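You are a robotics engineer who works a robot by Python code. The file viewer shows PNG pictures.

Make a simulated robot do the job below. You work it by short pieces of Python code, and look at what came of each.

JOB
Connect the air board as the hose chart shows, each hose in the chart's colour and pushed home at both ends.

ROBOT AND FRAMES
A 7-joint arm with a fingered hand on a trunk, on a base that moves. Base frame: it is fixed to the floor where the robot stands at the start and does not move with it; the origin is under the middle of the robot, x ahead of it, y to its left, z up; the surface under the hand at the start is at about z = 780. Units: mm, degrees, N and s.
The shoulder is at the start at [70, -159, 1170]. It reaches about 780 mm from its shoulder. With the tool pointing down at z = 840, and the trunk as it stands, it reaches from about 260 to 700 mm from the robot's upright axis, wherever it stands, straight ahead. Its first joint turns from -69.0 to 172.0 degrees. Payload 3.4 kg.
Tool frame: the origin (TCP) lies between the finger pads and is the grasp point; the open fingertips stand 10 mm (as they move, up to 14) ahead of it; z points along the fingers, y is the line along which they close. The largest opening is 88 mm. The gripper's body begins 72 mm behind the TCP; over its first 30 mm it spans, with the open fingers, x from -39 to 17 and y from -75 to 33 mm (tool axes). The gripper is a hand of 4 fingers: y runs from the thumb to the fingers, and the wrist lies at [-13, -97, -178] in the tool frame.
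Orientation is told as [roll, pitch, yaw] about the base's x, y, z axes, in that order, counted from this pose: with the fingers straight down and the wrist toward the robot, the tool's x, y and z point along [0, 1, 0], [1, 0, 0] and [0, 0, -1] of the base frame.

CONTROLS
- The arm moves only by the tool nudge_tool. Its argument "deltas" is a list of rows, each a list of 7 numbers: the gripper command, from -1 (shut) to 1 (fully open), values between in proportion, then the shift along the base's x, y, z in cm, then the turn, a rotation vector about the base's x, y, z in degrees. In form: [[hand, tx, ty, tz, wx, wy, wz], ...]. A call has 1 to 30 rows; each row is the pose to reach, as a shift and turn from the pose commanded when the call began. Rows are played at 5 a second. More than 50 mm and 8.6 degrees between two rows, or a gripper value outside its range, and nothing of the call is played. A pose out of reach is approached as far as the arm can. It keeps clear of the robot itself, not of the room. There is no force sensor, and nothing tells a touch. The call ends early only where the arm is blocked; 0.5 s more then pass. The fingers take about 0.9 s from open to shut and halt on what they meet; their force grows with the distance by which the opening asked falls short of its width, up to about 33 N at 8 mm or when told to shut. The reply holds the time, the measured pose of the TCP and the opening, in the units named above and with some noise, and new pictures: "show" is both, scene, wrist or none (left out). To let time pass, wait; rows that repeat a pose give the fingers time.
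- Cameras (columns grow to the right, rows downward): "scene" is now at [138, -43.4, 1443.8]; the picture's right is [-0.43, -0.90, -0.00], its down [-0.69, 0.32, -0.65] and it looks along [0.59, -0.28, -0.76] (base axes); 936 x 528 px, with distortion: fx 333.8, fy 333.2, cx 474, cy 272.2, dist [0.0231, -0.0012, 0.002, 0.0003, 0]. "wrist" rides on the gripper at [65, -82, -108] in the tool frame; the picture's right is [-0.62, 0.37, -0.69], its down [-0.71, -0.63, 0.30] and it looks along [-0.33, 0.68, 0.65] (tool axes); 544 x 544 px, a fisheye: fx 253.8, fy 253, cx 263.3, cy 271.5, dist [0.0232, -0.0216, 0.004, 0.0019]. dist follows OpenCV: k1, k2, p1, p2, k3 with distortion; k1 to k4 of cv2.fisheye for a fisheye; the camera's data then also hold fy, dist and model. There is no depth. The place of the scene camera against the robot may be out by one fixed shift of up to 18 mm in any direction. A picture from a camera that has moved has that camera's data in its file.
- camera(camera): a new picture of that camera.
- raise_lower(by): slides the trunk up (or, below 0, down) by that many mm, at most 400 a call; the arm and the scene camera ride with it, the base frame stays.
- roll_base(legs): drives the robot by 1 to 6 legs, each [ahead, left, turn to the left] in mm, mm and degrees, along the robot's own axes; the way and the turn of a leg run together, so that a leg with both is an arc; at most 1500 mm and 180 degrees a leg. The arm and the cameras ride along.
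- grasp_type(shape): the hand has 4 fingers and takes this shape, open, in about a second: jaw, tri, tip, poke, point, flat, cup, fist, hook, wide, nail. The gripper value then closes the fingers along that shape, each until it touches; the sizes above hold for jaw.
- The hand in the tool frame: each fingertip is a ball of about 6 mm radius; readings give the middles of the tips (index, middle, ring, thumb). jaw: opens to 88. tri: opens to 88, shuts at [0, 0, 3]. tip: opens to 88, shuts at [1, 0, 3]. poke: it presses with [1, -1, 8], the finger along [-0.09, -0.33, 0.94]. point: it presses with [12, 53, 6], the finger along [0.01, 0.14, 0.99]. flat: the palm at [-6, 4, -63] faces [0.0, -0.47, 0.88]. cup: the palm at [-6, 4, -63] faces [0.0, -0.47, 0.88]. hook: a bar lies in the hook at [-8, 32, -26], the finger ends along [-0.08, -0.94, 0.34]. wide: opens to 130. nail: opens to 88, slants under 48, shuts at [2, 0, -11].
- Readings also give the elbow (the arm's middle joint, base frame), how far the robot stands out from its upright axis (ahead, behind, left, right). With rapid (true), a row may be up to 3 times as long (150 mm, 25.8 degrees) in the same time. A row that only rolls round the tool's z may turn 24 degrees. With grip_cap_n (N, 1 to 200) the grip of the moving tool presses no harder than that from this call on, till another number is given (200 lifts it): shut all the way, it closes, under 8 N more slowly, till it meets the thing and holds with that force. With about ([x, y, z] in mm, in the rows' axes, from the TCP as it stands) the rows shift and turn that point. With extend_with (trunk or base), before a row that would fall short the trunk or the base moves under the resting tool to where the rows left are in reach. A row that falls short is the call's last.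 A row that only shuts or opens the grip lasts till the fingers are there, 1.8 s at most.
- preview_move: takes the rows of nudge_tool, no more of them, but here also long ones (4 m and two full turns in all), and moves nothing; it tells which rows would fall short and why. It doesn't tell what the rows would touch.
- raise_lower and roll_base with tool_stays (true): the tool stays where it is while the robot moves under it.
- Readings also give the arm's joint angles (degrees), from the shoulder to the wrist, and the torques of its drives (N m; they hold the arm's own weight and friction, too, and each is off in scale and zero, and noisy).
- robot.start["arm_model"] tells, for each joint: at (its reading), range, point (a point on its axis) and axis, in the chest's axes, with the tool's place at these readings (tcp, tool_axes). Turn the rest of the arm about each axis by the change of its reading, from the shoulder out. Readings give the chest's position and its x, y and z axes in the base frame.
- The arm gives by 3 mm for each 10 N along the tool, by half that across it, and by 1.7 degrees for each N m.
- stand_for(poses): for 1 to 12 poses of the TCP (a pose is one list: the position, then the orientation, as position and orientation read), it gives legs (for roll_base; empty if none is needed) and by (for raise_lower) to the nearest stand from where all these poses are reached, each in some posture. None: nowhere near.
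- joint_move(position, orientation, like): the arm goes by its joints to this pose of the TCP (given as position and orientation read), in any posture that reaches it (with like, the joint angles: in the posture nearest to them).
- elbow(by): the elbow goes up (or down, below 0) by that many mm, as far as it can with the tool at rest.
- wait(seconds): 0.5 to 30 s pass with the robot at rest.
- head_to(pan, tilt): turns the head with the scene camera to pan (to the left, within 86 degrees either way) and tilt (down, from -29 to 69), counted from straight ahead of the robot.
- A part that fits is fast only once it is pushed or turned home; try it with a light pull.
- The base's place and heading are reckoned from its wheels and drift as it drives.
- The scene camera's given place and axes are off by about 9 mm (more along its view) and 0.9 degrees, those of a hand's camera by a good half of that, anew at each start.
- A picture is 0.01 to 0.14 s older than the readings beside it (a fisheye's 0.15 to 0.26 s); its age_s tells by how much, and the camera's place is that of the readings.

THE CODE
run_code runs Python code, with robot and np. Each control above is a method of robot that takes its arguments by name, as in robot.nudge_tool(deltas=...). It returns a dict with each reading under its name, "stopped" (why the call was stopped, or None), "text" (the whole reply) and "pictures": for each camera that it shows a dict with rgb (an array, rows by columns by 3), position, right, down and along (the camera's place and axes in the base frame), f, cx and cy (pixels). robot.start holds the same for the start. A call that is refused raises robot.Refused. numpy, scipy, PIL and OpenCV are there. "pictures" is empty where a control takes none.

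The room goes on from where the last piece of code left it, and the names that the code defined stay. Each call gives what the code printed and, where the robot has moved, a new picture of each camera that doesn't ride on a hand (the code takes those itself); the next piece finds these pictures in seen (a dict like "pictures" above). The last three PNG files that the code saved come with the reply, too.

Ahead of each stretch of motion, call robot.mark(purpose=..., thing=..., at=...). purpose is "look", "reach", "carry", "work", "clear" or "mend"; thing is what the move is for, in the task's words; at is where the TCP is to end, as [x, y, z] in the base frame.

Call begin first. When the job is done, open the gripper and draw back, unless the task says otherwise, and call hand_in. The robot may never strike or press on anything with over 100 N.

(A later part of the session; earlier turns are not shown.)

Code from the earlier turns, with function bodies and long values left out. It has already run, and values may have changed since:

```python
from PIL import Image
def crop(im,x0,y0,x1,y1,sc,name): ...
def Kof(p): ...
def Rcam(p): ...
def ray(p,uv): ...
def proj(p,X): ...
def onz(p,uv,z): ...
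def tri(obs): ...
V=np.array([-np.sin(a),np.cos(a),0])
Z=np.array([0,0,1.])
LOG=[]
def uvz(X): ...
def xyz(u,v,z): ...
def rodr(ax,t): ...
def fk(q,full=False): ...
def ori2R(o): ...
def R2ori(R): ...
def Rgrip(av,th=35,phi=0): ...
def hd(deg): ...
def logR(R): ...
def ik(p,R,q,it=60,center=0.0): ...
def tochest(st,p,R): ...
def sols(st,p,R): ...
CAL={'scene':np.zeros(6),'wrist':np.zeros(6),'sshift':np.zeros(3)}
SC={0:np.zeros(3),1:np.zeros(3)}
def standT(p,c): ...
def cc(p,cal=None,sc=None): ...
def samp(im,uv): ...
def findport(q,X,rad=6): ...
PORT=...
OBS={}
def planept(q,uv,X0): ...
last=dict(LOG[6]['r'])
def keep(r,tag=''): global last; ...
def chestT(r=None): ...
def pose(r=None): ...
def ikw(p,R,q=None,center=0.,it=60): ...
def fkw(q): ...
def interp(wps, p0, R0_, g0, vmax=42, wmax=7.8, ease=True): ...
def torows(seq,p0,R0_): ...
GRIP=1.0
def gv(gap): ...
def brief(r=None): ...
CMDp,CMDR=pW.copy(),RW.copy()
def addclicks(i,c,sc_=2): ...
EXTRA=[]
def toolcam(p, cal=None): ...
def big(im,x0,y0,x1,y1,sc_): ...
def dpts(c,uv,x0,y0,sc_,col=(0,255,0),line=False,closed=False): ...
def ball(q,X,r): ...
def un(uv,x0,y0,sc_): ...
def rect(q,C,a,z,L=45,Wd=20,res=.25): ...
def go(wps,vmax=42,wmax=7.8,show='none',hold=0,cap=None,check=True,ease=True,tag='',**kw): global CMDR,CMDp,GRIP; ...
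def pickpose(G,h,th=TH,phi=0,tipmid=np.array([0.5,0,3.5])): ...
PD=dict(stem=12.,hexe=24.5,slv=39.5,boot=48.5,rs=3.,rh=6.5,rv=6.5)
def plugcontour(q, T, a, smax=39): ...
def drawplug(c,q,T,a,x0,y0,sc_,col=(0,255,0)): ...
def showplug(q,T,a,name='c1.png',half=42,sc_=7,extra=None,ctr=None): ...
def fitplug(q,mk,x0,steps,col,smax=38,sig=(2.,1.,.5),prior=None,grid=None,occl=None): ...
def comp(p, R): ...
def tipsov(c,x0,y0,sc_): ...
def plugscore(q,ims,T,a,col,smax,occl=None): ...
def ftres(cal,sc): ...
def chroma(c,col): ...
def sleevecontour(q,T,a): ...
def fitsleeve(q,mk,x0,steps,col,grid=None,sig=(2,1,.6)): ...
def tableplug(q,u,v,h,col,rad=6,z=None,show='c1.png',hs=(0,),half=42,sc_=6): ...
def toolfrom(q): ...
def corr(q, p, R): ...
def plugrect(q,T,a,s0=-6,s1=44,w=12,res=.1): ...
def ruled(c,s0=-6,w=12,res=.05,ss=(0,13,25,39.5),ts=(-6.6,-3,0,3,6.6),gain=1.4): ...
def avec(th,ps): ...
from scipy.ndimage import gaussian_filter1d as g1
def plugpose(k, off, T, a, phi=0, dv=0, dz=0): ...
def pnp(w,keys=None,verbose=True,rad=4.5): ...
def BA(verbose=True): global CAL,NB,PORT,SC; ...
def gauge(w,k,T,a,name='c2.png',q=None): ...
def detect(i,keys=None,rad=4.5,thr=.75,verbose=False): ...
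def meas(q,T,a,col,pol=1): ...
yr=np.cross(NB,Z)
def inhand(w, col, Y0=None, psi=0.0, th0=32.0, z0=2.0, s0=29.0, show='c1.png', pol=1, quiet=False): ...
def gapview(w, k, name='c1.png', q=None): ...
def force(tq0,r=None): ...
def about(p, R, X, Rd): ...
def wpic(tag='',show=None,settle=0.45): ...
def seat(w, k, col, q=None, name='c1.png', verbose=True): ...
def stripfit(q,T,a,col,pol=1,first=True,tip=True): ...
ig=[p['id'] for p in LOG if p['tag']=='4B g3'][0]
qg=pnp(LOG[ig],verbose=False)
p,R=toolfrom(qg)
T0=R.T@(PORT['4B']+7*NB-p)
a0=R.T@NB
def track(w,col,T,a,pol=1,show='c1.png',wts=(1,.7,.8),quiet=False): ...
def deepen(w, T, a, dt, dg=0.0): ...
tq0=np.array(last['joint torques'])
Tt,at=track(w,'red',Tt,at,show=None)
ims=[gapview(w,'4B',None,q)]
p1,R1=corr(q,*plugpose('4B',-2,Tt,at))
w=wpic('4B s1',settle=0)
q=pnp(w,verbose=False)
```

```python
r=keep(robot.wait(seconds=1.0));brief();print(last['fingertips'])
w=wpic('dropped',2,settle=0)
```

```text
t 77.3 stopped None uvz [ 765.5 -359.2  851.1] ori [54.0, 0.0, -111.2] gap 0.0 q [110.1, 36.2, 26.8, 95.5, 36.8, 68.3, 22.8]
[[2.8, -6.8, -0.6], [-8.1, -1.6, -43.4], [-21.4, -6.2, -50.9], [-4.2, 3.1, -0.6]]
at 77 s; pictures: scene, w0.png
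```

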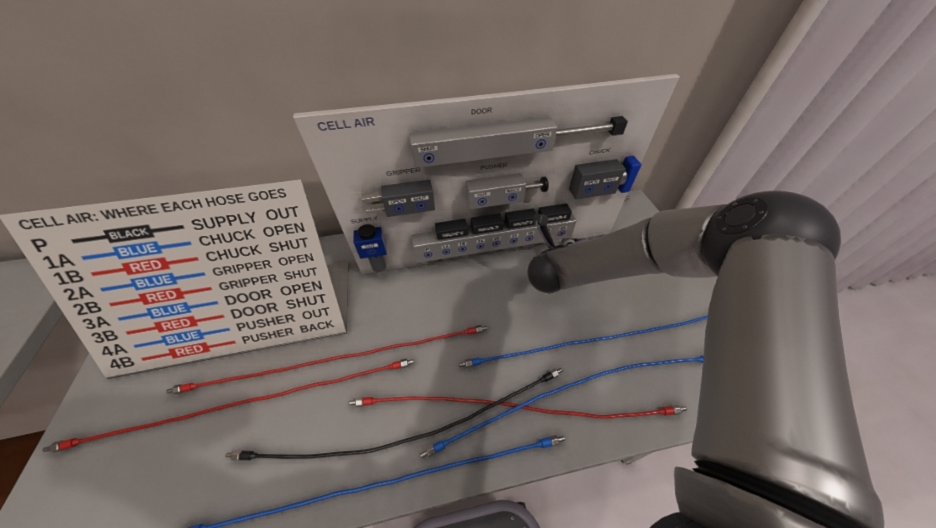

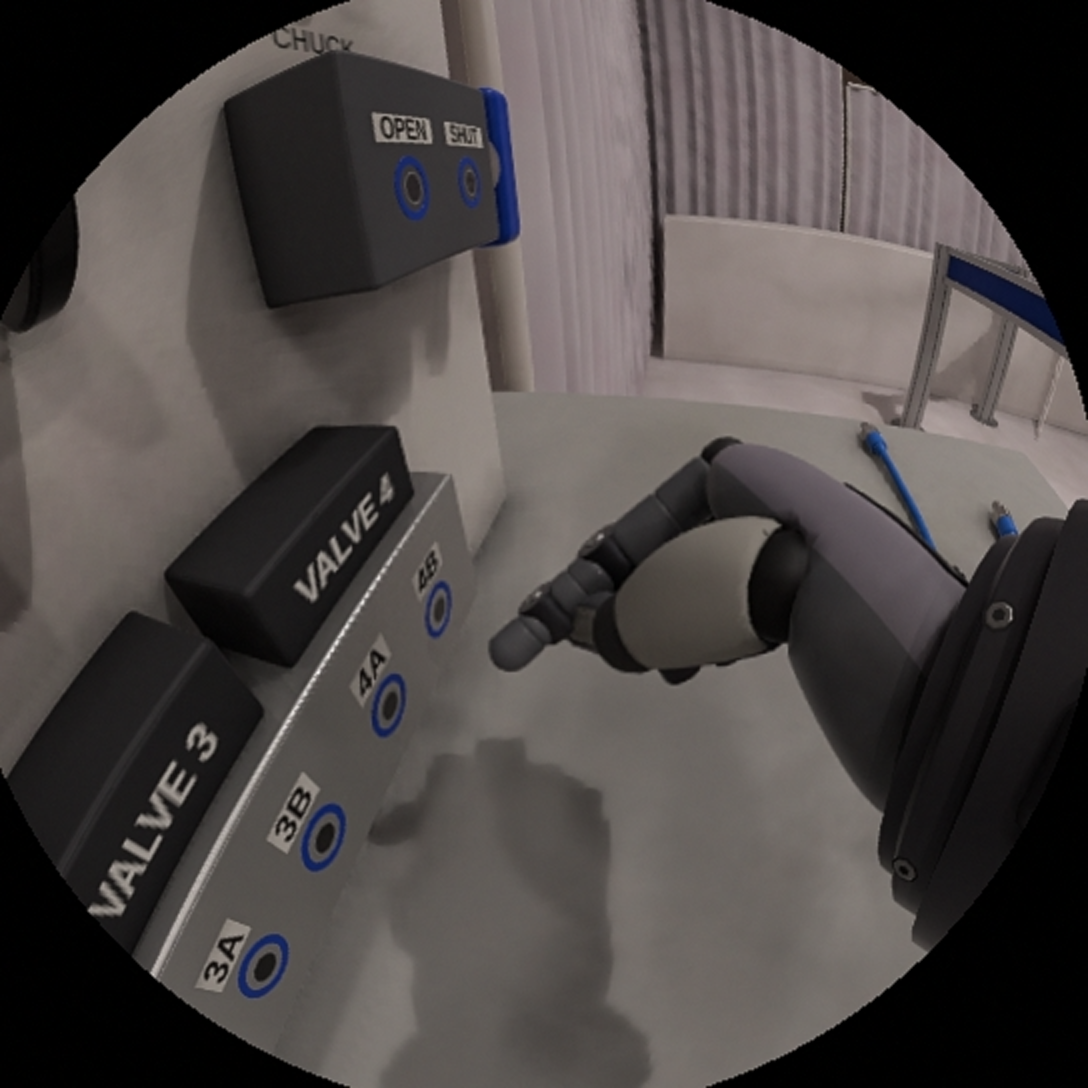

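```python
for k in list(OBS):
    if LOG[k[0]]['tag'] in('4B in6','4B in6b','lift1','4B stand','pre1') or (LOG[k[0]]['tag'].startswith('4B') and LOG[k[0]]['tag'] not in('4B stand c','4B free','4B free2','4B free3','4B n4','4B regrip')): OBS.pop(k)
detect(LOG[-1]['id']);BA();yr=np.cross(NB,Z)
TH=42;GS_=30;ZP=785.7
r=keep(robot.camera(camera='scene'),'s');qs=cc(LOG[-1])
x,s_=tableplug(qs,628,-117,-89,'red',show=None);print(x,s_)
G=xyz(x[0],x[1],ZP+1.8);pg,Rg=pickpose(G,x[2],TH,6,tipmid=np.array([0,0,3.4]))
hov=pg+45*Z-12*hd(x[2])
wps=[(xyz(715,-345,875),Rgrip(hd(-10),48),gv(20)),(xyz(650,-220,880),Rgrip(hd(-55),TH,3),gv(26)),(hov,Rg,gv(26))]
sq=interp(wps,CMDp,CMDR,GRIP);qq=last['joint angles']
for p,R,g in sq[::3]+[sq[-1],(pg,Rg,0)]:
    qq,e=ikw(p,R,qq);pp,RR,ps=fkw(qq);print(qq,round(e,1),uvz(ps[5]))
print(robot.preview_move(deltas=torows(sq+[(pg,Rg,0)],CMDp,CMDR))['text'])
```

```text
cal {'scene': array([  2.47,  -4.53, -13.91,   0.59,  -0.58,  -0.28]), 'wrist': array([-4.48,  5.87,  0.13,  0.61,  0.26,  0.41]), 'sshift': array([ 3.66,  3.25, -4.69])} 
sd [0.38 0.51 1.12 0.07 0.08 0.08] SC {1: array([0., 0., 0.]), 0: array([ 0.52, -0.5 , -0.16])} port sd [0.68 0.79 1.04] P [791.17 -54.1  850.71] 4B [ 793.74 -357.5   850.76]
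{0: (18, 0.4), 1: (15, 2.6), 2: (16, 0.4), 3: (16, 0.4), 4: (15, 0.7), 5: (18, 0.5), 6: (18, 0.5), 7: (7, 0.6), 9: (2, 0.4), 10: (2, 0.7), 15: (6, 0.3), 31: (5, 0.4), 32: (5, 0.5), 40: (4, 0.5), 41: (5, 0.3), 45: (5, 0.4), 47: (6, 0.2)}
[ 628.3 -118.   -88.8] 0.4
[115.2  38.5  26.1 103.1  40.5  72.5  21.1] 0.0 [ 605.6 -239.   966.8]
[113.4  31.3  37.7 105.3  66.4  91.8  28.3] 0.0 [ 606.8 -152.5  996.3]
[105.3  19.8  50.1  90.6  90.3 105.6  41.5] 0.0 [ 645.3  -70.5 1007.7]
[ 94.6   5.9  57.2  67.1 106.3 112.6  58.3] 0.0 [687.2  -2.5 989.1]
[ 87.5  -3.2  59.   49.3 111.5 114.4  64.1] 0.0 [708.3  26.4 968.2]
[ 81.8  -4.5  56.4  43.4 108.7 110.9  60.7] 0.0 [708.5  14.4 923.2]
every row is in reach
fingertips at the last pose, as now bent (base frame): [[578.0, -287.0, 793.0], [580.0, -250.0, 817.0], [588.0, -237.0, 814.0], [570.0, -280.0, 786.0]]
at 77 s; pictures: scene
```

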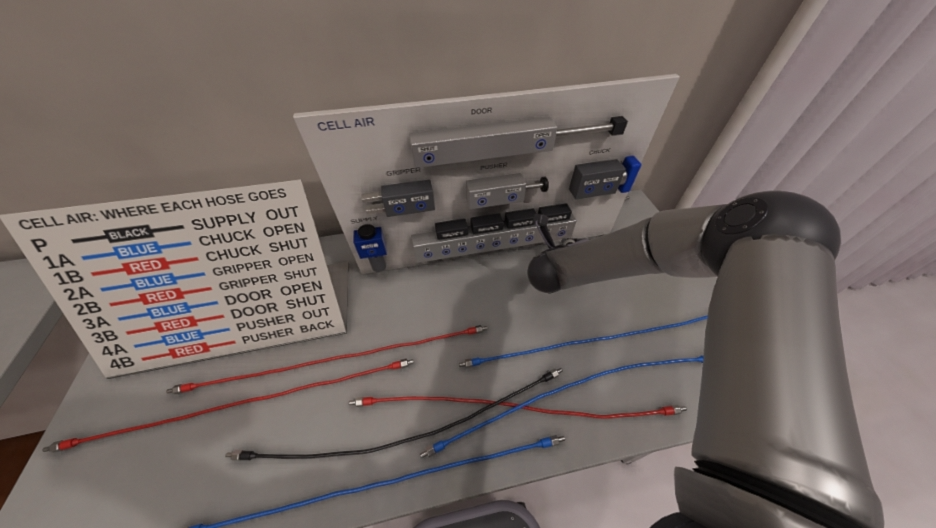

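```python
for k in list(OBS):
    if k[0]==1: OBS.pop(k)
robot.mark(purpose='reach',thing='red hose for 1B, first plug',at=list(pg))
r=go(wps,hold=2,cap=200);brief();print(last['fingertips'])
w=wpic('hover r2',settle=0);q=cc(w);x2,s_=tableplug(q,x[0],x[1],x[2],'red',rad=4);print(x2,s_,uvz(toolfrom(q)[0]-CMDp))
```

```text
t 80.4 stopped None uvz [ 626.8 -104.4  836. ] ori [41.9, 5.8, 165.3] gap 22.4 q [93.4, -7.4, 44.3, 50.1, 125.8, 108.3, 60.9]
[[0.6, 17.6, 4.5], [-7.9, -3.3, -38.2], [-20.9, -6.0, -45.6], [0.0, -19.1, 2.2]]
[ 624.3 -117.4  -83.2] 0.07 [-4.   1.1  0.2]
at 80 s; pictures: scene, c1.png
```

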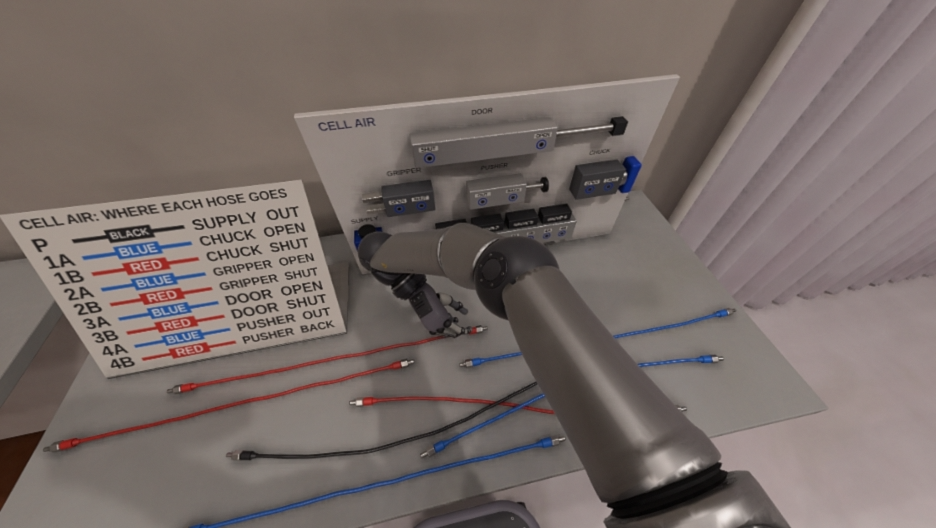

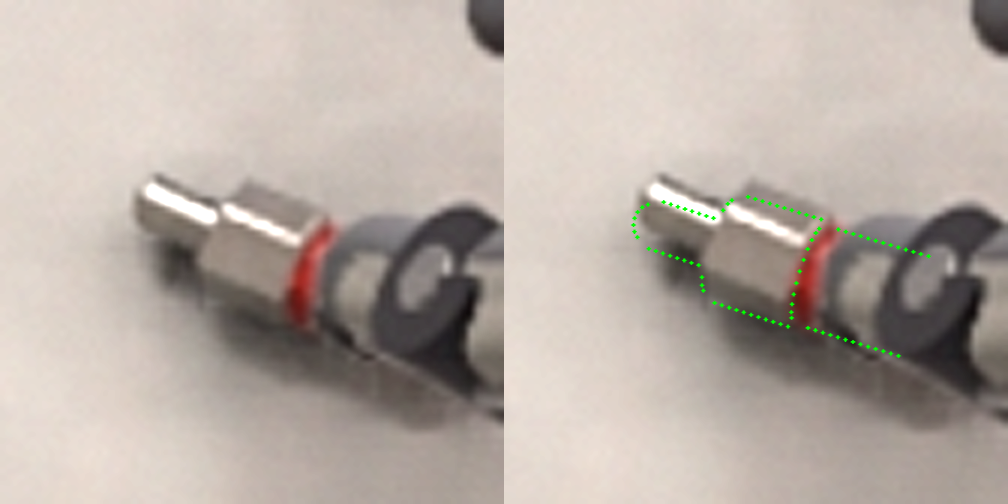

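```python
G=xyz(627.8,-118.3,ZP+1.8);pg,Rg=pickpose(G,-88.8,TH,6,tipmid=np.array([0,0,3.4]))
r=go([(pg+10*Z-2*hd(-89),Rg),(pg,Rg)],vmax=18,hold=1);print(uvz(np.array(last['position'])-CMDp),last['fingertips'][0],last['fingertips'][3])
r=go([(pg,Rg,-1)],hold=3,cap=22);print(uvz(np.array(last['position'])-CMDp),last['finger_gap'],last['fingertips'][0],last['fingertips'][3])
w=wpic('grip r2',settle=0);wA=w
robot.mark(purpose='carry',thing='red hose, first plug to port 1B',at=list(PORT['1B']-19*NB))
r=go([(pg+20*Z,Rg),(xyz(640,-150,850),Rgrip(hd(-65),TH,3))],vmax=25,hold=2);print(last['finger_gap'],last['fingertips'][0],last['fingertips'][3])
w=wpic('lift r2',settle=0)
def handcrop(ws,name='c1.png',sc_=5):
    ims=[big(w['rgb'],205,265,315,350,sc_) for w in ws];c=np.hstack(ims);Image.fromarray(np.clip(c*min(2.,220/np.percentile(c,90)),0,255).astype(np.uint8)).save(name)
handcrop([wA,w])
```

```text
[0.7 1.9 1. ] [0.1, 18.5, 2.9] [0.0, -19.1, 2.2]
[0.9 1.8 0.5] 10.1 [0.2, 12.3, 2.4] [1.4, -6.7, 2.2]
10.5 [0.2, 12.3, 2.4] [-1.1, -9.7, 1.7]
at 85 s; pictures: scene, c1.png
```

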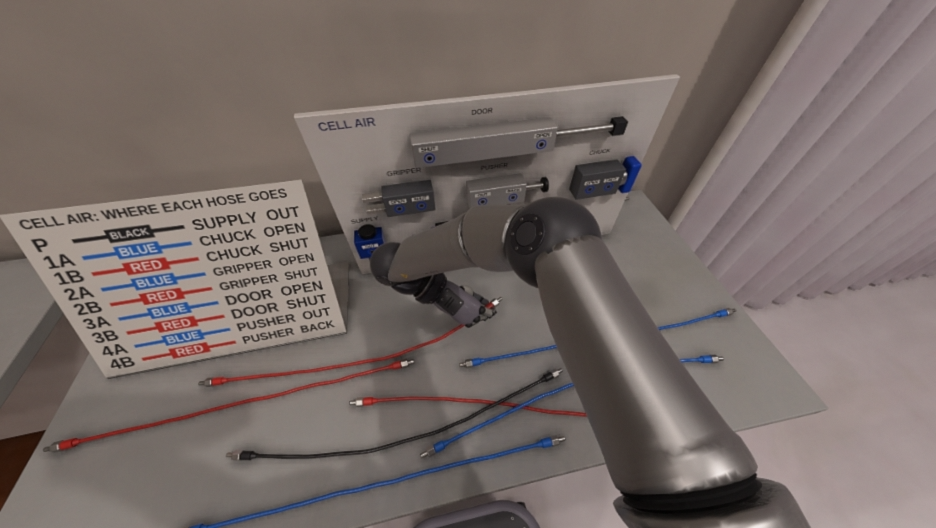

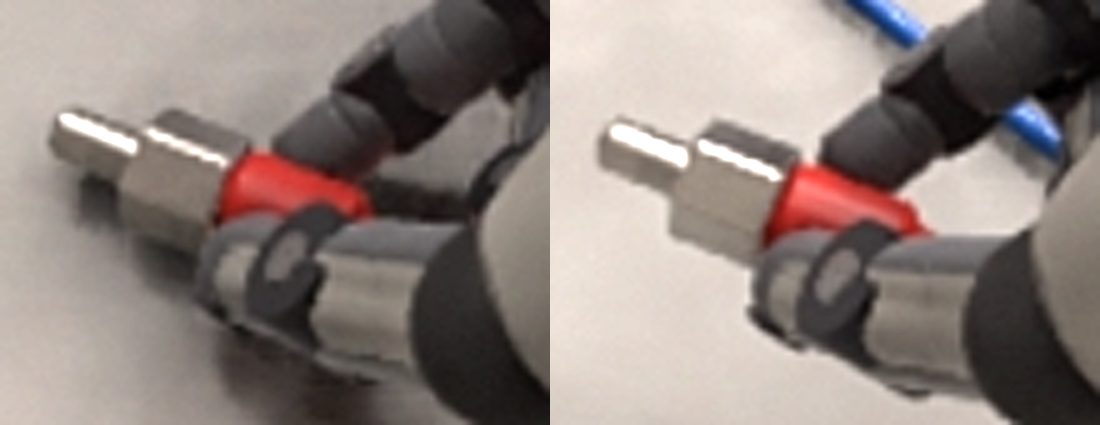

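```python
qA=cc(wA);p,R=toolfrom(qA)
Y0=(wA['r']['fingertips'][0][1]+wA['r']['fingertips'][3][1])/2
for Y in (0,1.5,3):
    T,a=inhand(wA,'red',Y0=Y,th0=42,s0=31,show=None);print('  z',(CMDp*0+pg+Rg@(T-20*a))[2])
Tt,at=inhand(w,'red',Y0=1.3,th0=42,s0=31,show=None)
p1,R1=plugpose('1B',12,Tt,at)
r=go([(xyz(700,-140,856),Rgrip(hd(-25),TH,1)),(p1,R1)],vmax=30,wmax=7,hold=2);brief();print(last['fingertips'][0],last['fingertips'][3])
wB=w;w=wpic('1B stand',settle=0);Tt,at=inhand(w,'red',Y0=1.3,th0=40,s0=31,show=None);q=gauge(w,'1B',Tt,at);handcrop([wB,w])
```

```text
T [23.86  0.   24.7 ] th 29.7 grip s 31.1 above pinch -8.0 shear 0.9 t [ 0.15 -0.35  0.1 ] r [3.15 6.45] s [ 0.7 23.3 42. ] len 22.60 contrast [2.8  2.65]
  z 783.4066555446652
T [22.98  1.5  26.63] th 29.9 grip s 31.4 above pinch -10.0 shear 0.9 t [ 0.1  -0.35  0.1 ] r [3.2  6.55] s [ 0.6 23.3 42.3] len 22.70 contrast [2.86 2.6 ]
  z 781.3058879198956
T [19.44  3.   30.47] th 51.6 grip s 33.6 above pinch -2.9 shear 0.6 t [-0.4   1.45 -0.5 ] r [3.3  6.65] s [-0.4 25.  42. ] len 25.40 contrast [2.85 2.43]
  z 783.423606981068
T [22.46  1.3  25.26] th 42.2 grip s 32.6 above pinch -1.8 shear -1.4 t [-0.1  0.4 -0.1] r [3.5 7.7] s [-0.2 24.1 39.6] len 24.30 contrast [3.27 3.98]
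t 88.0 stopped None uvz [ 745.9 -128.5  855. ] ori [42.0, 0.0, -105.6] gap 10.5 q [113.1, 0.4, 31.8, 91.7, 72.9, 71.2, 18.3]
[1.1, 11.3, 3.0] [0.4, -7.3, 1.7]
T [24.47  1.3  22.68] th 35.4 grip s 31.1 above pinch -2.9 shear -1.3 t [-0.05  0.25 -0.1 ] r [3.35 7.75] s [ 0.1 23.9 39. ] len 23.80 contrast [1.49 2.3 ]
pnp ['P', '1A', '1B', '2A', '2B', 'PO', 'PB'] d [-0.54  0.16  0.71] [ 0.2   0.13 -0.05] rms 0.12
tip to port 1B: before face 12.8, left 0.5, up 3.8; axis left -0.2 deg, up 6.4 deg
at 88 s; pictures: scene, c2.png, c1.png
```

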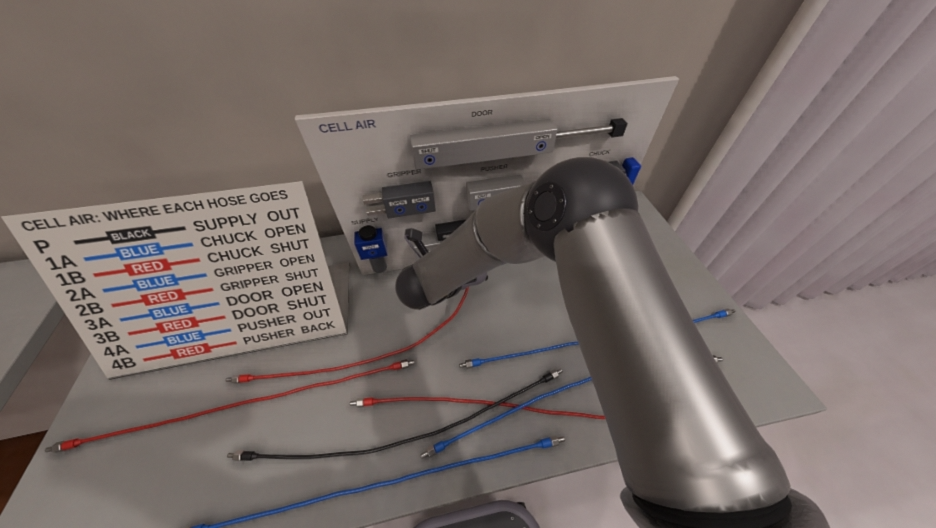

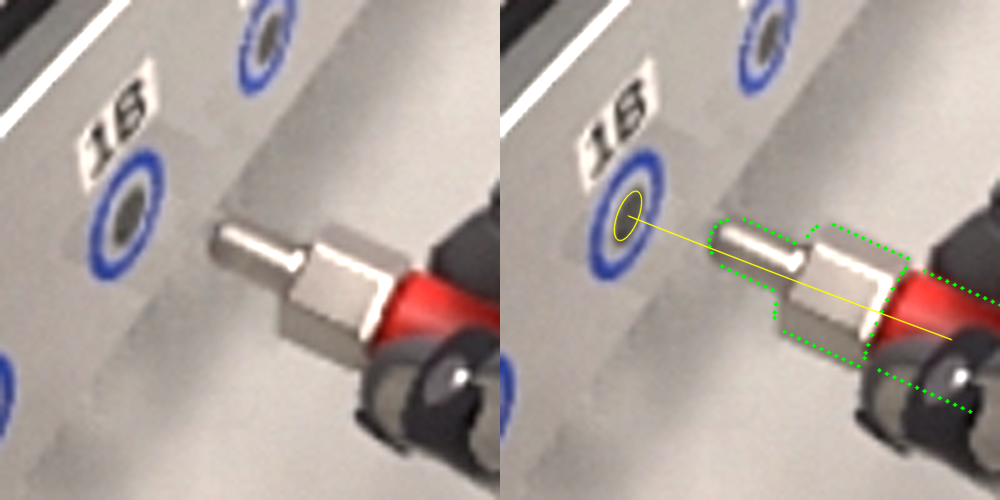

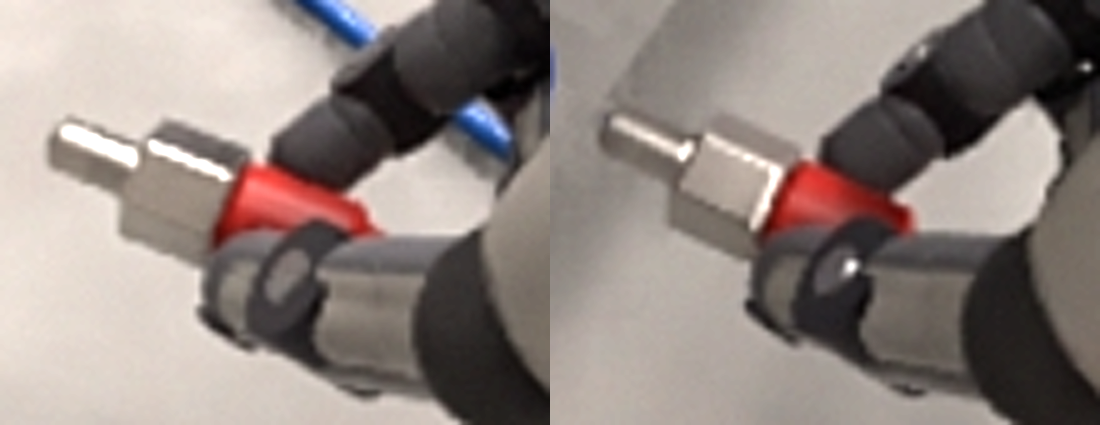

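```python
K_='1B';COL='red'
Tt,at=inhand(w,'red',Y0=1.7,psi=1.3,th0=37,s0=31,show=None)
p1,R1=corr(q,*plugpose(K_,3.5,Tt,at))
r=go([(p1,R1)],vmax=5,wmax=3,hold=2);tq0=np.array(last['joint torques'])
w=wpic('1B near',settle=0);Tt,at=track(w,COL,Tt,at,show=None);q=gauge(w,K_,Tt,at,name=None);ims=[gapview(w,K_,None,q)]
robot.mark(purpose='work',thing='push the red plug home in 1B',at=list(PORT[K_]-19*NB))
p1,R1=corr(q,*plugpose(K_,-3,Tt,at));print(uvz(p1-CMDp))
r=go([(p1-4.5*NB,R1),(p1,R1)],vmax=2.5,hold=2);print(uvz(np.array(last['position'])-CMDp),force(tq0))
w=wpic('1B s1',settle=0);q=pnp(w,verbose=False);seat(w,K_,COL,q,name=None);ims.append(gapview(w,K_,None,q))
Image.fromarray(np.vstack(ims)).save('c1.png')
```

```text
T [23.83  2.41 24.02] th 37.1 grip s 31.5 above pinch -3.4 shear -1.3 t [-0.1   0.25 -0.1 ] r [3.4  7.85] s [-0.2 24.1 39.3] len 24.30 contrast [1.47 2.29]
T [23.58  2.58 23.68] th 36.6 psi 1.9 t [ 0.    0.15 -0.1 ] r [3.4  7.75] v [2.44 2.83]
pnp ['P', '1A', '1B', 'PO'] d [ 0.73 -0.9   1.4 ] [ 0.22 -0.3  -0.2 ] rms 0.15
tip to port 1B: before face 3.8, left -0.7, up 0.7; axis left -0.5 deg, up 0.9 deg
[ 6.9  0.5 -0.2]
[-0.3 -0.8  1.1] [1.8 0.2 0.7]
gap 10.5  sleeve offset (+thumb side) 0.6 [0.2 0.6 1. ]  pinch: before face 29.5 left 0.6 up 2.9
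at 90 s; pictures: scene, c1.png
```

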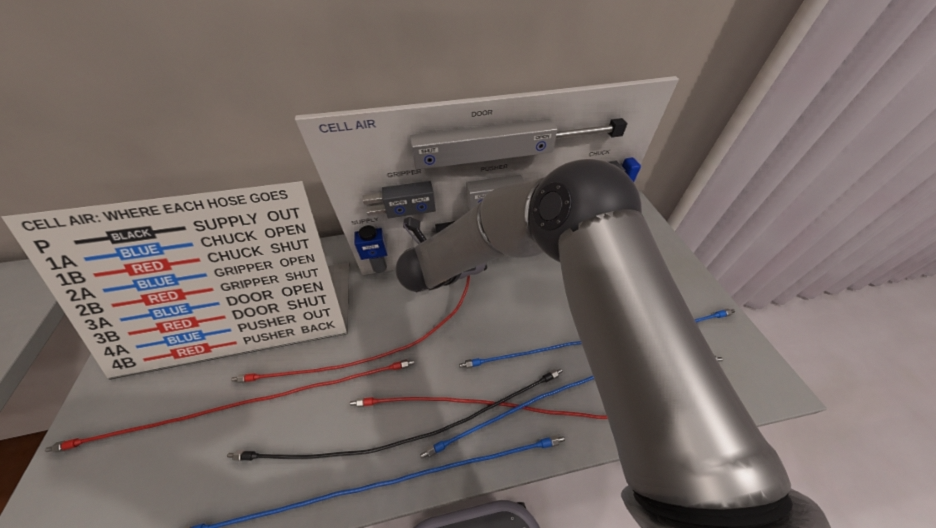

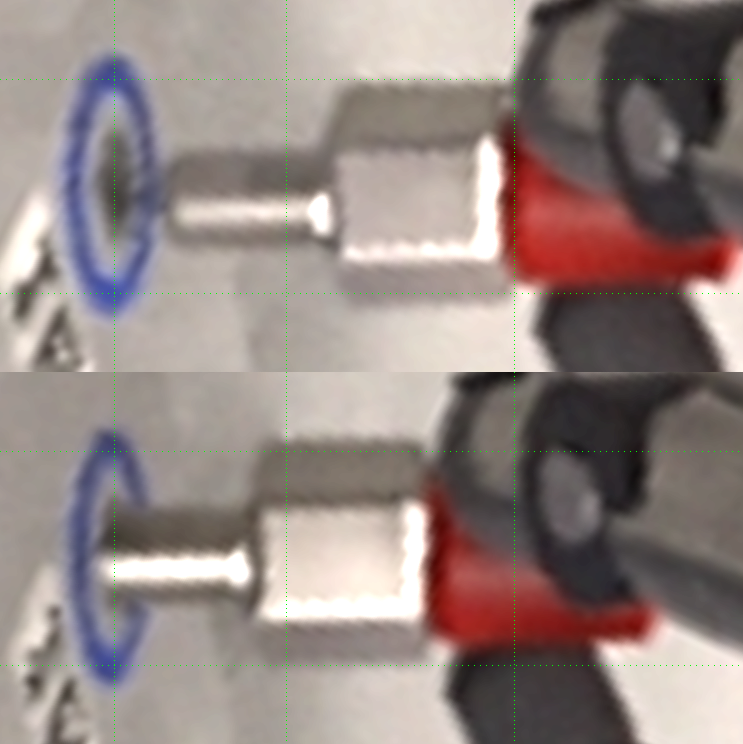

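```python
def step(du,dl=0,dz=0,vmax=2.5,tag='step'):
    global w,q
    r=go([(CMDp+du*NB-dl*yr+dz*Z,CMDR)],vmax=vmax,hold=2);F=force(tq0)
    print('step',du,dl,dz,'lag',uvz(np.array(last['position'])-CMDp),'F',F,end=' ')
    w=wpic(K_+' '+tag,settle=0);q=pnp(w,verbose=False);g_,o_=seat(w,K_,COL,q,name=None);ims.append(gapview(w,K_,None,q));return g_,o_,F
ims=[]
g_,o_,F=step(3.5,-0.3)
if F[0]<6: g_,o_,F=step(3.5)
if F[0]<6: g_,o_,F=step(3.5)
Image.fromarray(np.vstack(ims)).save('c1.png')
```

```text
step 3.5 -0.3 0 lag [-0.1  0.5 -0. ] F [ 0.2  0.2 -0.3] gap 11.1  sleeve offset (+thumb side) -2.5 [ 3.1 -5.9 -4.8]  pinch: before face 24.6 left 0.2 up 2.9
step 3.5 0 0 lag [-1.2  0.3 -0.7] F [-0.2  0.7  0.6] gap 11.7  sleeve offset (+thumb side) -3.9 [-4.  -3.5 -4.2]  pinch: before face 21.8 left 0.4 up 2.2
step 3.5 0 0 lag [-0.2  0.4 -0.7] F [-0.6  0.7  0.8] gap 13.3  sleeve offset (+thumb side) -5.6 [-5.8 -6.  -5.1]  pinch: before face 18.5 left 0.4 up 2.6
at 94 s; pictures: scene, c1.png
```

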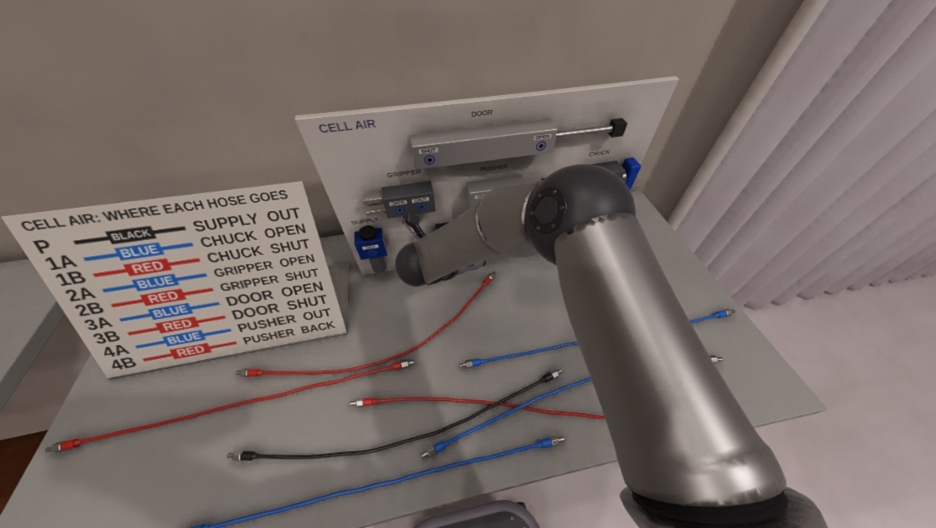

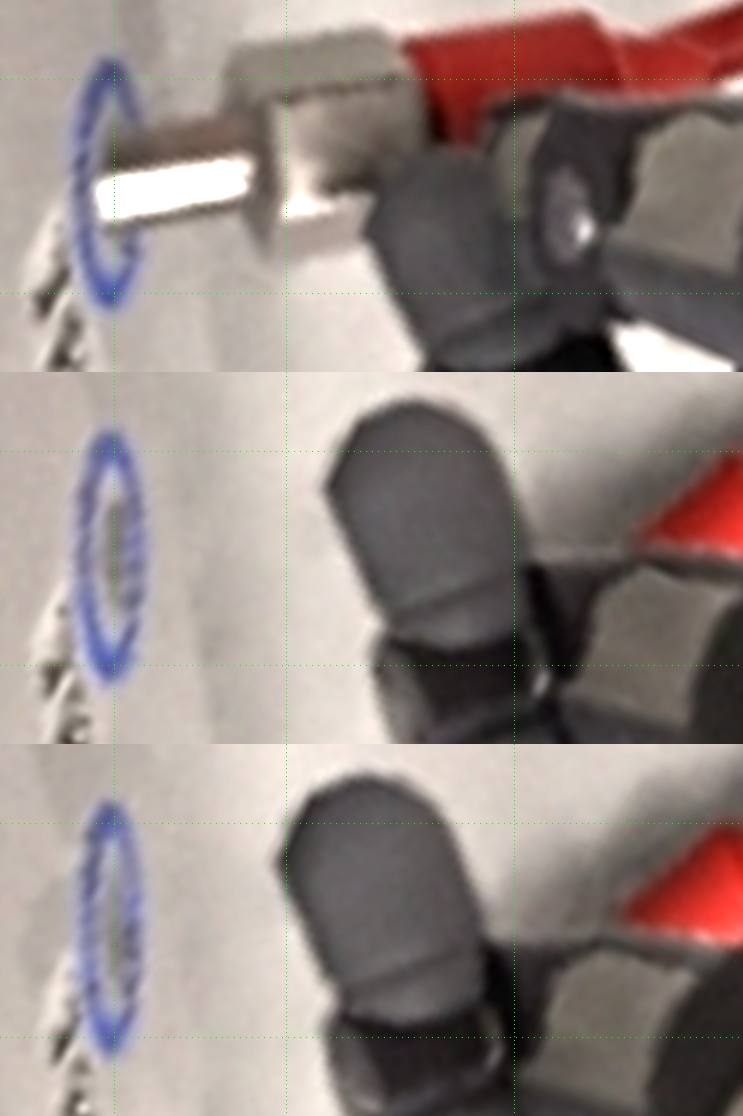

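```python
for k in list(OBS):
    if LOG[k[0]]['tag'].startswith('1B') and LOG[k[0]]['tag']!='1B stand': OBS.pop(k)
ZPRIOR=[853.3]
_BA=BA
def zres(cal,sc): return np.array([(cal['wrist'][2]+3.6)/.4])
EXTRA[:]=[ftres,zres];BA();yr=np.cross(NB,Z);print(ftres(CAL,SC))
ZP=PORT['P'][2]-65;print(ZP)
r=keep(robot.camera(camera='scene'),'s');qs=cc(LOG[-1]);print(uvz(onz(qs,[(492,274),(484,285)],ZP)))
X=uvz(onz(qs,[(487,281)],ZP)[0]);x,s_=tableplug(qs,X[0],X[1],-30,'red',hs=(-10,0,10),half=25,sc_=10);print(x,s_)
# index-to-plug distances in earlier grips
for i,Y,ps in ((19,2.3,2.6),):
    print(LOG[i]['tag'],toolcam(LOG[i])['position'])
```

```text
cal {'scene': array([  2.77,  -4.76, -14.08,   0.58,  -0.59,  -0.33]), 'wrist': array([-4.39,  4.99, -3.15,  0.57,  0.29,  0.35]), 'sshift': array([ 2.52,  4.32, -2.41])} 
sd [0.4  0.51 0.43 0.07 0.08 0.08] SC {1: array([0., 0., 0.]), 0: array([ 1.53,  0.08, -0.19])} port sd [0.58 0.57 0.64] P [789.96 -52.97 853.42] 4B [ 792.77 -356.2   853.47]
{0: (18, 0.3), 2: (16, 0.3), 3: (16, 0.4), 4: (15, 0.7), 5: (18, 0.4), 6: (18, 0.5), 7: (7, 0.5), 9: (2, 0.5), 10: (2, 0.6), 15: (6, 0.3), 31: (5, 0.4), 32: (5, 0.4), 40: (4, 0.4), 41: (5, 0.3), 45: (5, 0.4), 47: (6, 0.3), 52: (7, 0.6)}
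[-1.3  2.4 -1.3  0.5  2.5 -5.5]
788.4207149004887
[[ 761.9 -190.   788.4]
 [ 735.  -165.1  788.4]]
[ 746.3 -174.5  -46.3] 0.42
4B near3 [  64.9  -89.8 -104.2]
at 94 s; pictures: c1.png
```

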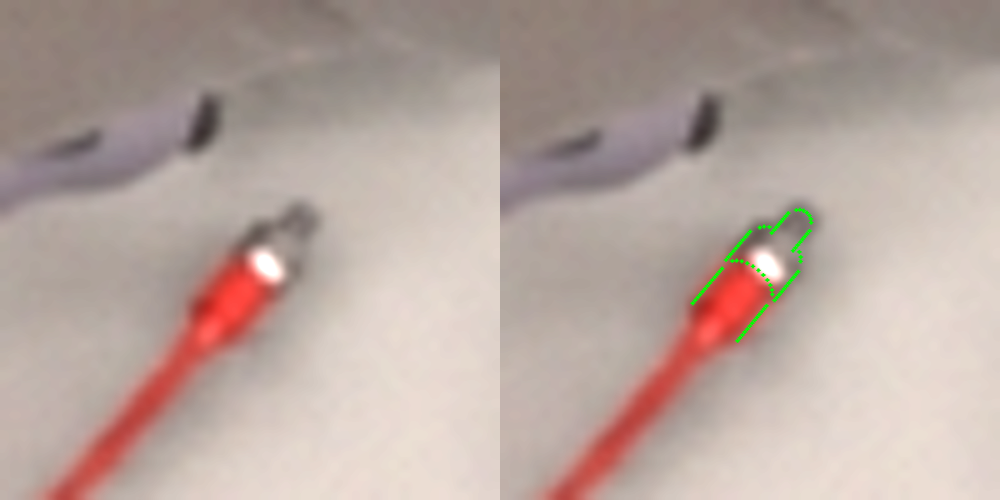

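```python
TH=40
robot.mark(purpose='mend',thing='pick up the dropped red plug for 1B',at=list(xyz(746,-174,788)))
G=xyz(x[0],x[1],ZP-3.2);pg,Rg=pickpose(G,-35,TH,0,tipmid=np.array([0,0,3.4]))
print(uvz(pg+Rg@toolcam(w)['position']))
r=go([(CMDp-18*NB,CMDR,gv(20)),(pg+32*Z-14*NB+8*V,Rg,gv(30))],vmax=22,wmax=7,hold=2,cap=200)
w=wpic('hover',settle=0);q=cc(w);x2,s_=tableplug(q,x[0],x[1],x[2],'red',rad=4);print(x2,s_,uvz(toolfrom(q)[0]-CMDp))
```

```text
[781.9 -89.8 909.4]
[ 745.7 -175.2  -48. ] 0.23 [-2.3 -0.2  0.1]
at 96 s; pictures: scene, c1.png
```

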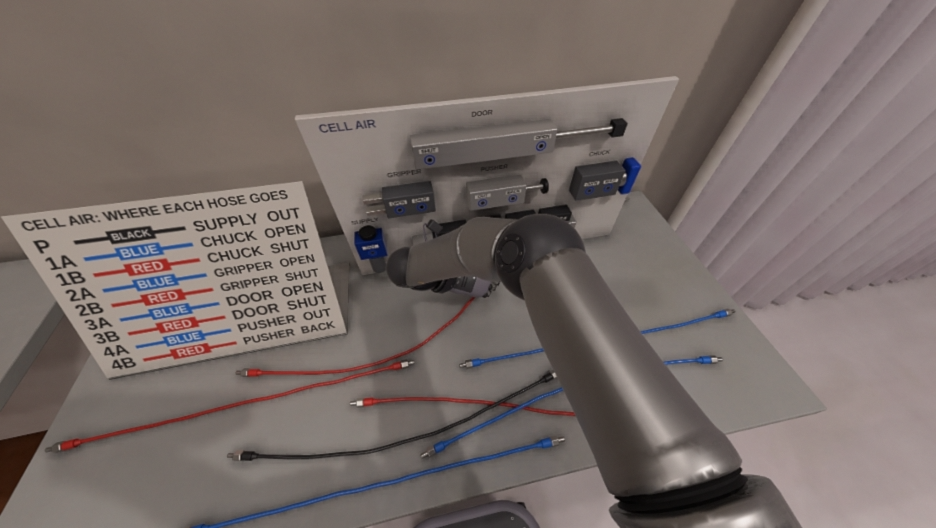

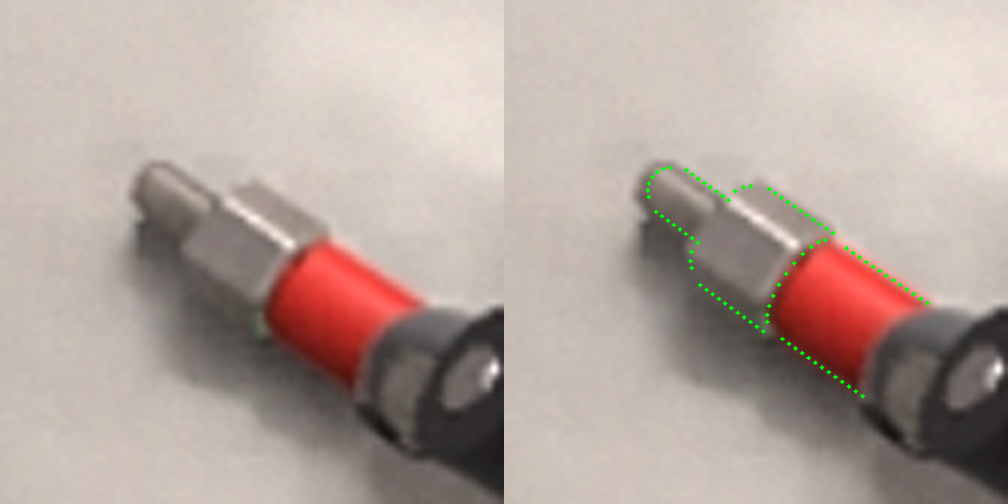

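```python
G=xyz(746.5,-175.3,ZP-3.2);pg,Rg=pickpose(G,-31,42,0,tipmid=np.array([0,0,3.4]));print(uvz(pg+Rg@toolcam(w)['position']))
r=go([(pg+12*Z-2*NB,Rg),(pg,Rg)],vmax=14,hold=1);print(uvz(np.array(last['position'])-CMDp),last['fingertips'][0],last['fingertips'][3])
r=go([(pg,Rg,-1)],hold=3);print(uvz(np.array(last['position'])-CMDp),last['finger_gap'],last['fingertips'][0],last['fingertips'][3])
wA=wpic('grip r2b',settle=0)
r=go([(pg+12*Z-2*NB,Rg)],vmax=8,hold=2);print(last['finger_gap'],last['fingertips'][0],last['fingertips'][3])
w=wpic('lift r2b',settle=0);handcrop([wA,w])
```

```text
[772.4 -86.1 908.6]
[-0.2  0.5  1.5] [1.2, 20.7, 3.1] [0.5, -20.9, 2.1]
[0.3 1.4 2.4] 7.9 [1.4, 10.0, 3.7] [1.7, -13.2, 2.8]
7.2 [0.4, 7.9, 3.2] [-0.3, -12.0, 1.3]
at 100 s; pictures: scene, c1.png
```

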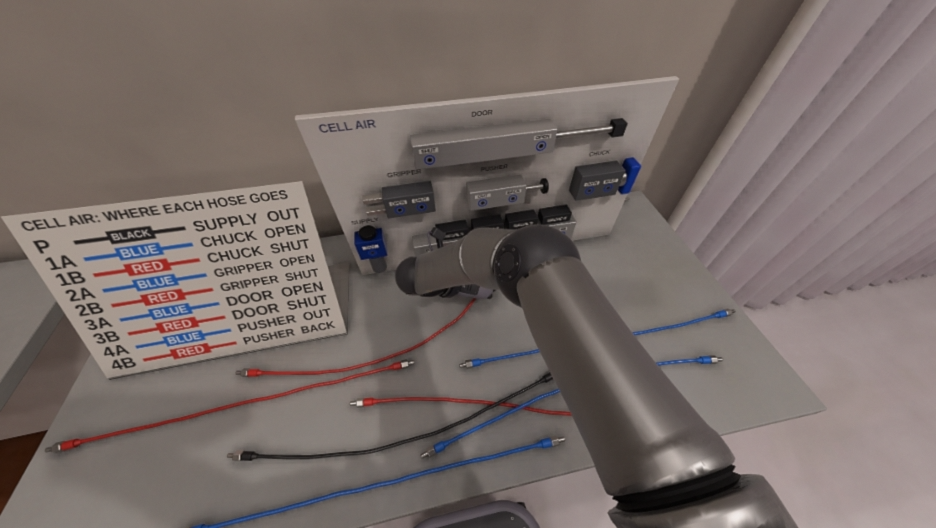

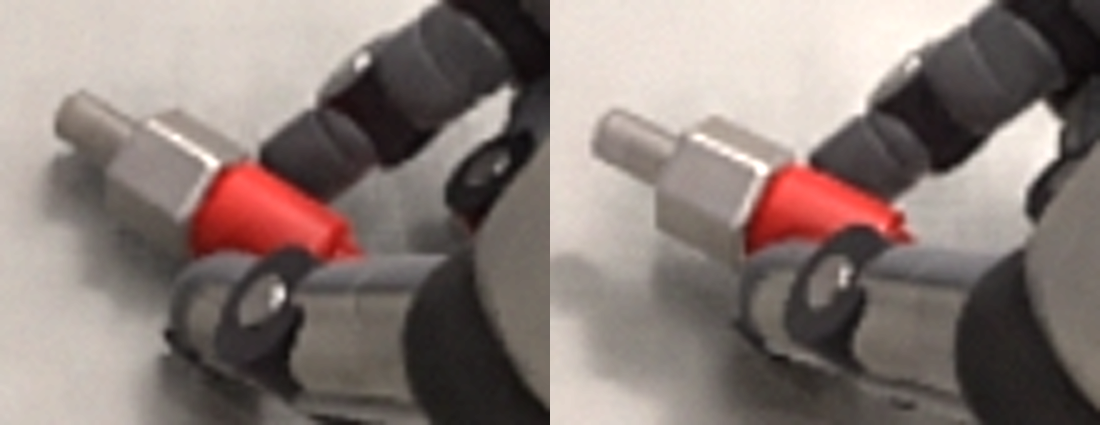

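```python
for tag,k,dep in (('4B in2','4B',2.5),('1B s1','1B',1.7),('4B in6c','4B',6.2),('4B g3','4B',7)):
    ww=[p for p in LOG if p['tag']==tag][0];qq=pnp(ww,verbose=False);p,R=toolfrom(qq);ft=np.array(ww['r']['fingertips'])
    T=R.T@(PORT[k]+dep*NB-p);a=R.T@NB;mid=(ft[0]+ft[3])/2;s_=(T-mid)@a;print(tag,'tip',T,'axis at pinch - mid',T-s_*a-mid,'up %.1f'%((T-s_*a-mid)@[a[2],0,-a[0]]),'idx',ft[0],'thumb',ft[3])
    for kk in list(OBS):
        if kk[0]==ww['id']: OBS.pop(kk)
Tt,at=inhand(w,'red',Y0=-2,psi=2,th0=42,s0=30,show=None)
robot.mark(purpose='carry',thing='red hose, first plug to port 1B',at=list(PORT['1B']-19*NB))
Tg,ag=Tt,avec(38,1);p1,R1=plugpose('1B',11,Tt,ag)
r=go([(xyz(738,-155,835),Rgrip(hd(-15),40)),(p1,R1)],vmax=22,wmax=6,hold=2);brief();print(last['fingertips'][0],last['fingertips'][3])
wB=w;w=wpic('1B stand',settle=0);Tt,at=inhand(w,'red',Y0=-2,psi=1.5,th0=38,s0=30,show=None);q=gauge(w,'1B',Tt,at);handcrop([wB,w])
```

```text
4B in2 tip [26.6 -0.9 15. ] axis at pinch - mid [ 0.4 -0.3 -0.8] up 0.9 idx [1.4 7.8 3.4] thumb [  0.7 -11.6   2.1]
1B s1 tip [24.9  1.  20.7] axis at pinch - mid [-0.2 -2.1  0.4] up -0.4 idx [ 1.1 11.3  3. ] thumb [ 0.4 -7.3  1.7]
4B in6c tip [19.9 -1.3 20.9] axis at pinch - mid [ 1.6 -3.4 -1.6] up 2.2 idx [ 0.2 11.4  4.2] thumb [-2.6 -6.6  1.6]
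4B g3 tip [20.7 -2.8 23.6] axis at pinch - mid [ 2.1 -2.2 -1.7] up 2.7 idx [2.5 9.3 4. ] thumb [  0.5 -10.2   3. ]
T [26.09 -0.87 21.49] th 39.2 grip s 32.4 above pinch 1.5 shear -1.7 t [-0.15  0.4  -0.1 ] r [3.45 7.8 ] s [ 0.6 23.4 37.6] len 22.80 contrast [3.01 2.17]
t 101.5 stopped None uvz [ 745.7 -128.8  853.7] ori [38.2, 0.0, -104.6] gap 8.5 q [113.8, 1.5, 32.2, 91.3, 75.4, 69.8, 12.8]
[0.4, 7.9, 3.2] [1.3, -12.5, 2.0]
T [26.98 -1.16 20.96] th 36.5 grip s 31.9 above pinch 0.8 shear 0.0 t [ 0.    0.15 -0.1 ] r [3.4  7.85] s [ 0.2 23.8 39.8] len 23.60 contrast [1.57 2.52]
pnp ['P', '1A', '1B', '2A', 'PO', 'PB'] d [0.21 0.16 0.  ] [ 0.05  0.07 -0.06] rms 0.06
tip to port 1B: before face 12.1, left -0.1, up 1.4; axis left -0.6 deg, up 1.6 deg
at 102 s; pictures: scene, c2.png, c1.png
```

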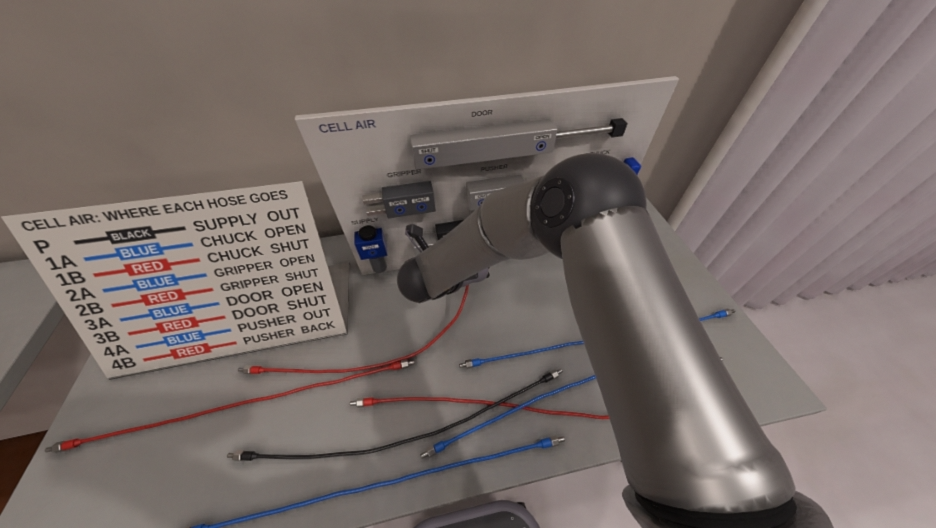

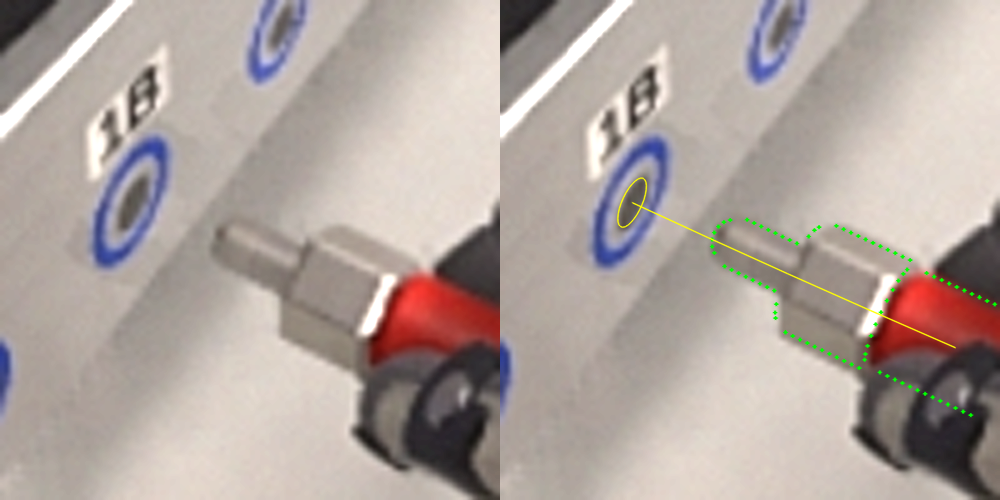

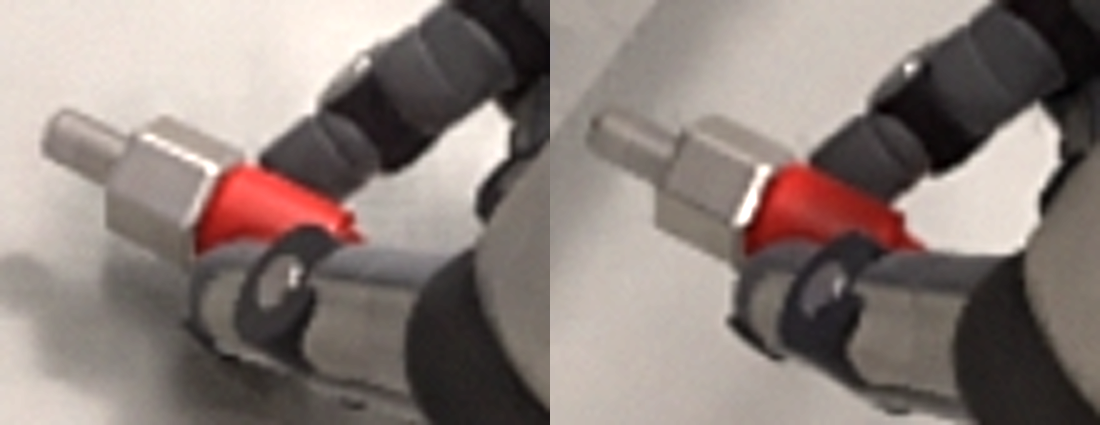

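```python
Tt,at=inhand(w,'red',Y0=-2.5,psi=1.0,th0=37,s0=31,show=None)
p1,R1=corr(q,*plugpose(K_,3,Tt,at))
r=go([(p1,R1)],vmax=5,wmax=3,hold=2);tq0=np.array(last['joint torques'])
w=wpic('1B near',settle=0);Tt,at=track(w,COL,Tt,at,show=None);q=gauge(w,K_,Tt,at,name=None);ims=[gapview(w,K_,None,q)]
robot.mark(purpose='work',thing='push the red plug home in 1B',at=list(PORT[K_]-19*NB))
p1,R1=corr(q,*plugpose(K_,-3,Tt,at));print(uvz(p1-CMDp))
r=go([(p1-4.5*NB,R1),(p1,R1)],vmax=2.5,hold=2);print(uvz(np.array(last['position'])-CMDp),force(tq0),last['finger_gap'])
w=wpic('1B s1',settle=0);q=pnp(w,verbose=False);seat(w,K_,COL,q,name=None);ims.append(gapview(w,K_,None,q))
Image.fromarray(np.vstack(ims)).save('c1.png')
```

```text
T [27.45 -1.95 19.87] th 35.5 grip s 31.7 above pinch 1.4 shear 0.0 t [-0.05  0.15 -0.1 ] r [3.35 7.75] s [ 0.4 23.7 39.6] len 23.30 contrast [1.56 2.54]
T [27.92 -1.36 19.7 ] th 34.7 psi 2.2 t [-0.05  0.1   0.  ] r [3.35 7.8 ] v [2.04 2.72]
pnp ['P', '1A', '1B', 'PO'] d [ 0.48 -0.15 -0.23] [ 0.1   0.05 -0.06] rms 0.07
tip to port 1B: before face 2.2, left 0.0, up 0.9; axis left -1.0 deg, up 0.7 deg
[ 5.2 -0.5 -0.4]
[-0.4  0.4  1.1] [2.6 0.9 1.2] 7.2
gap 11.6  sleeve offset (+thumb side) -0.5 [-0.8 -0.6 -0.2]  pinch: before face 31.5 left -4.3 up -1.9
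at 105 s; pictures: scene, c1.png
```

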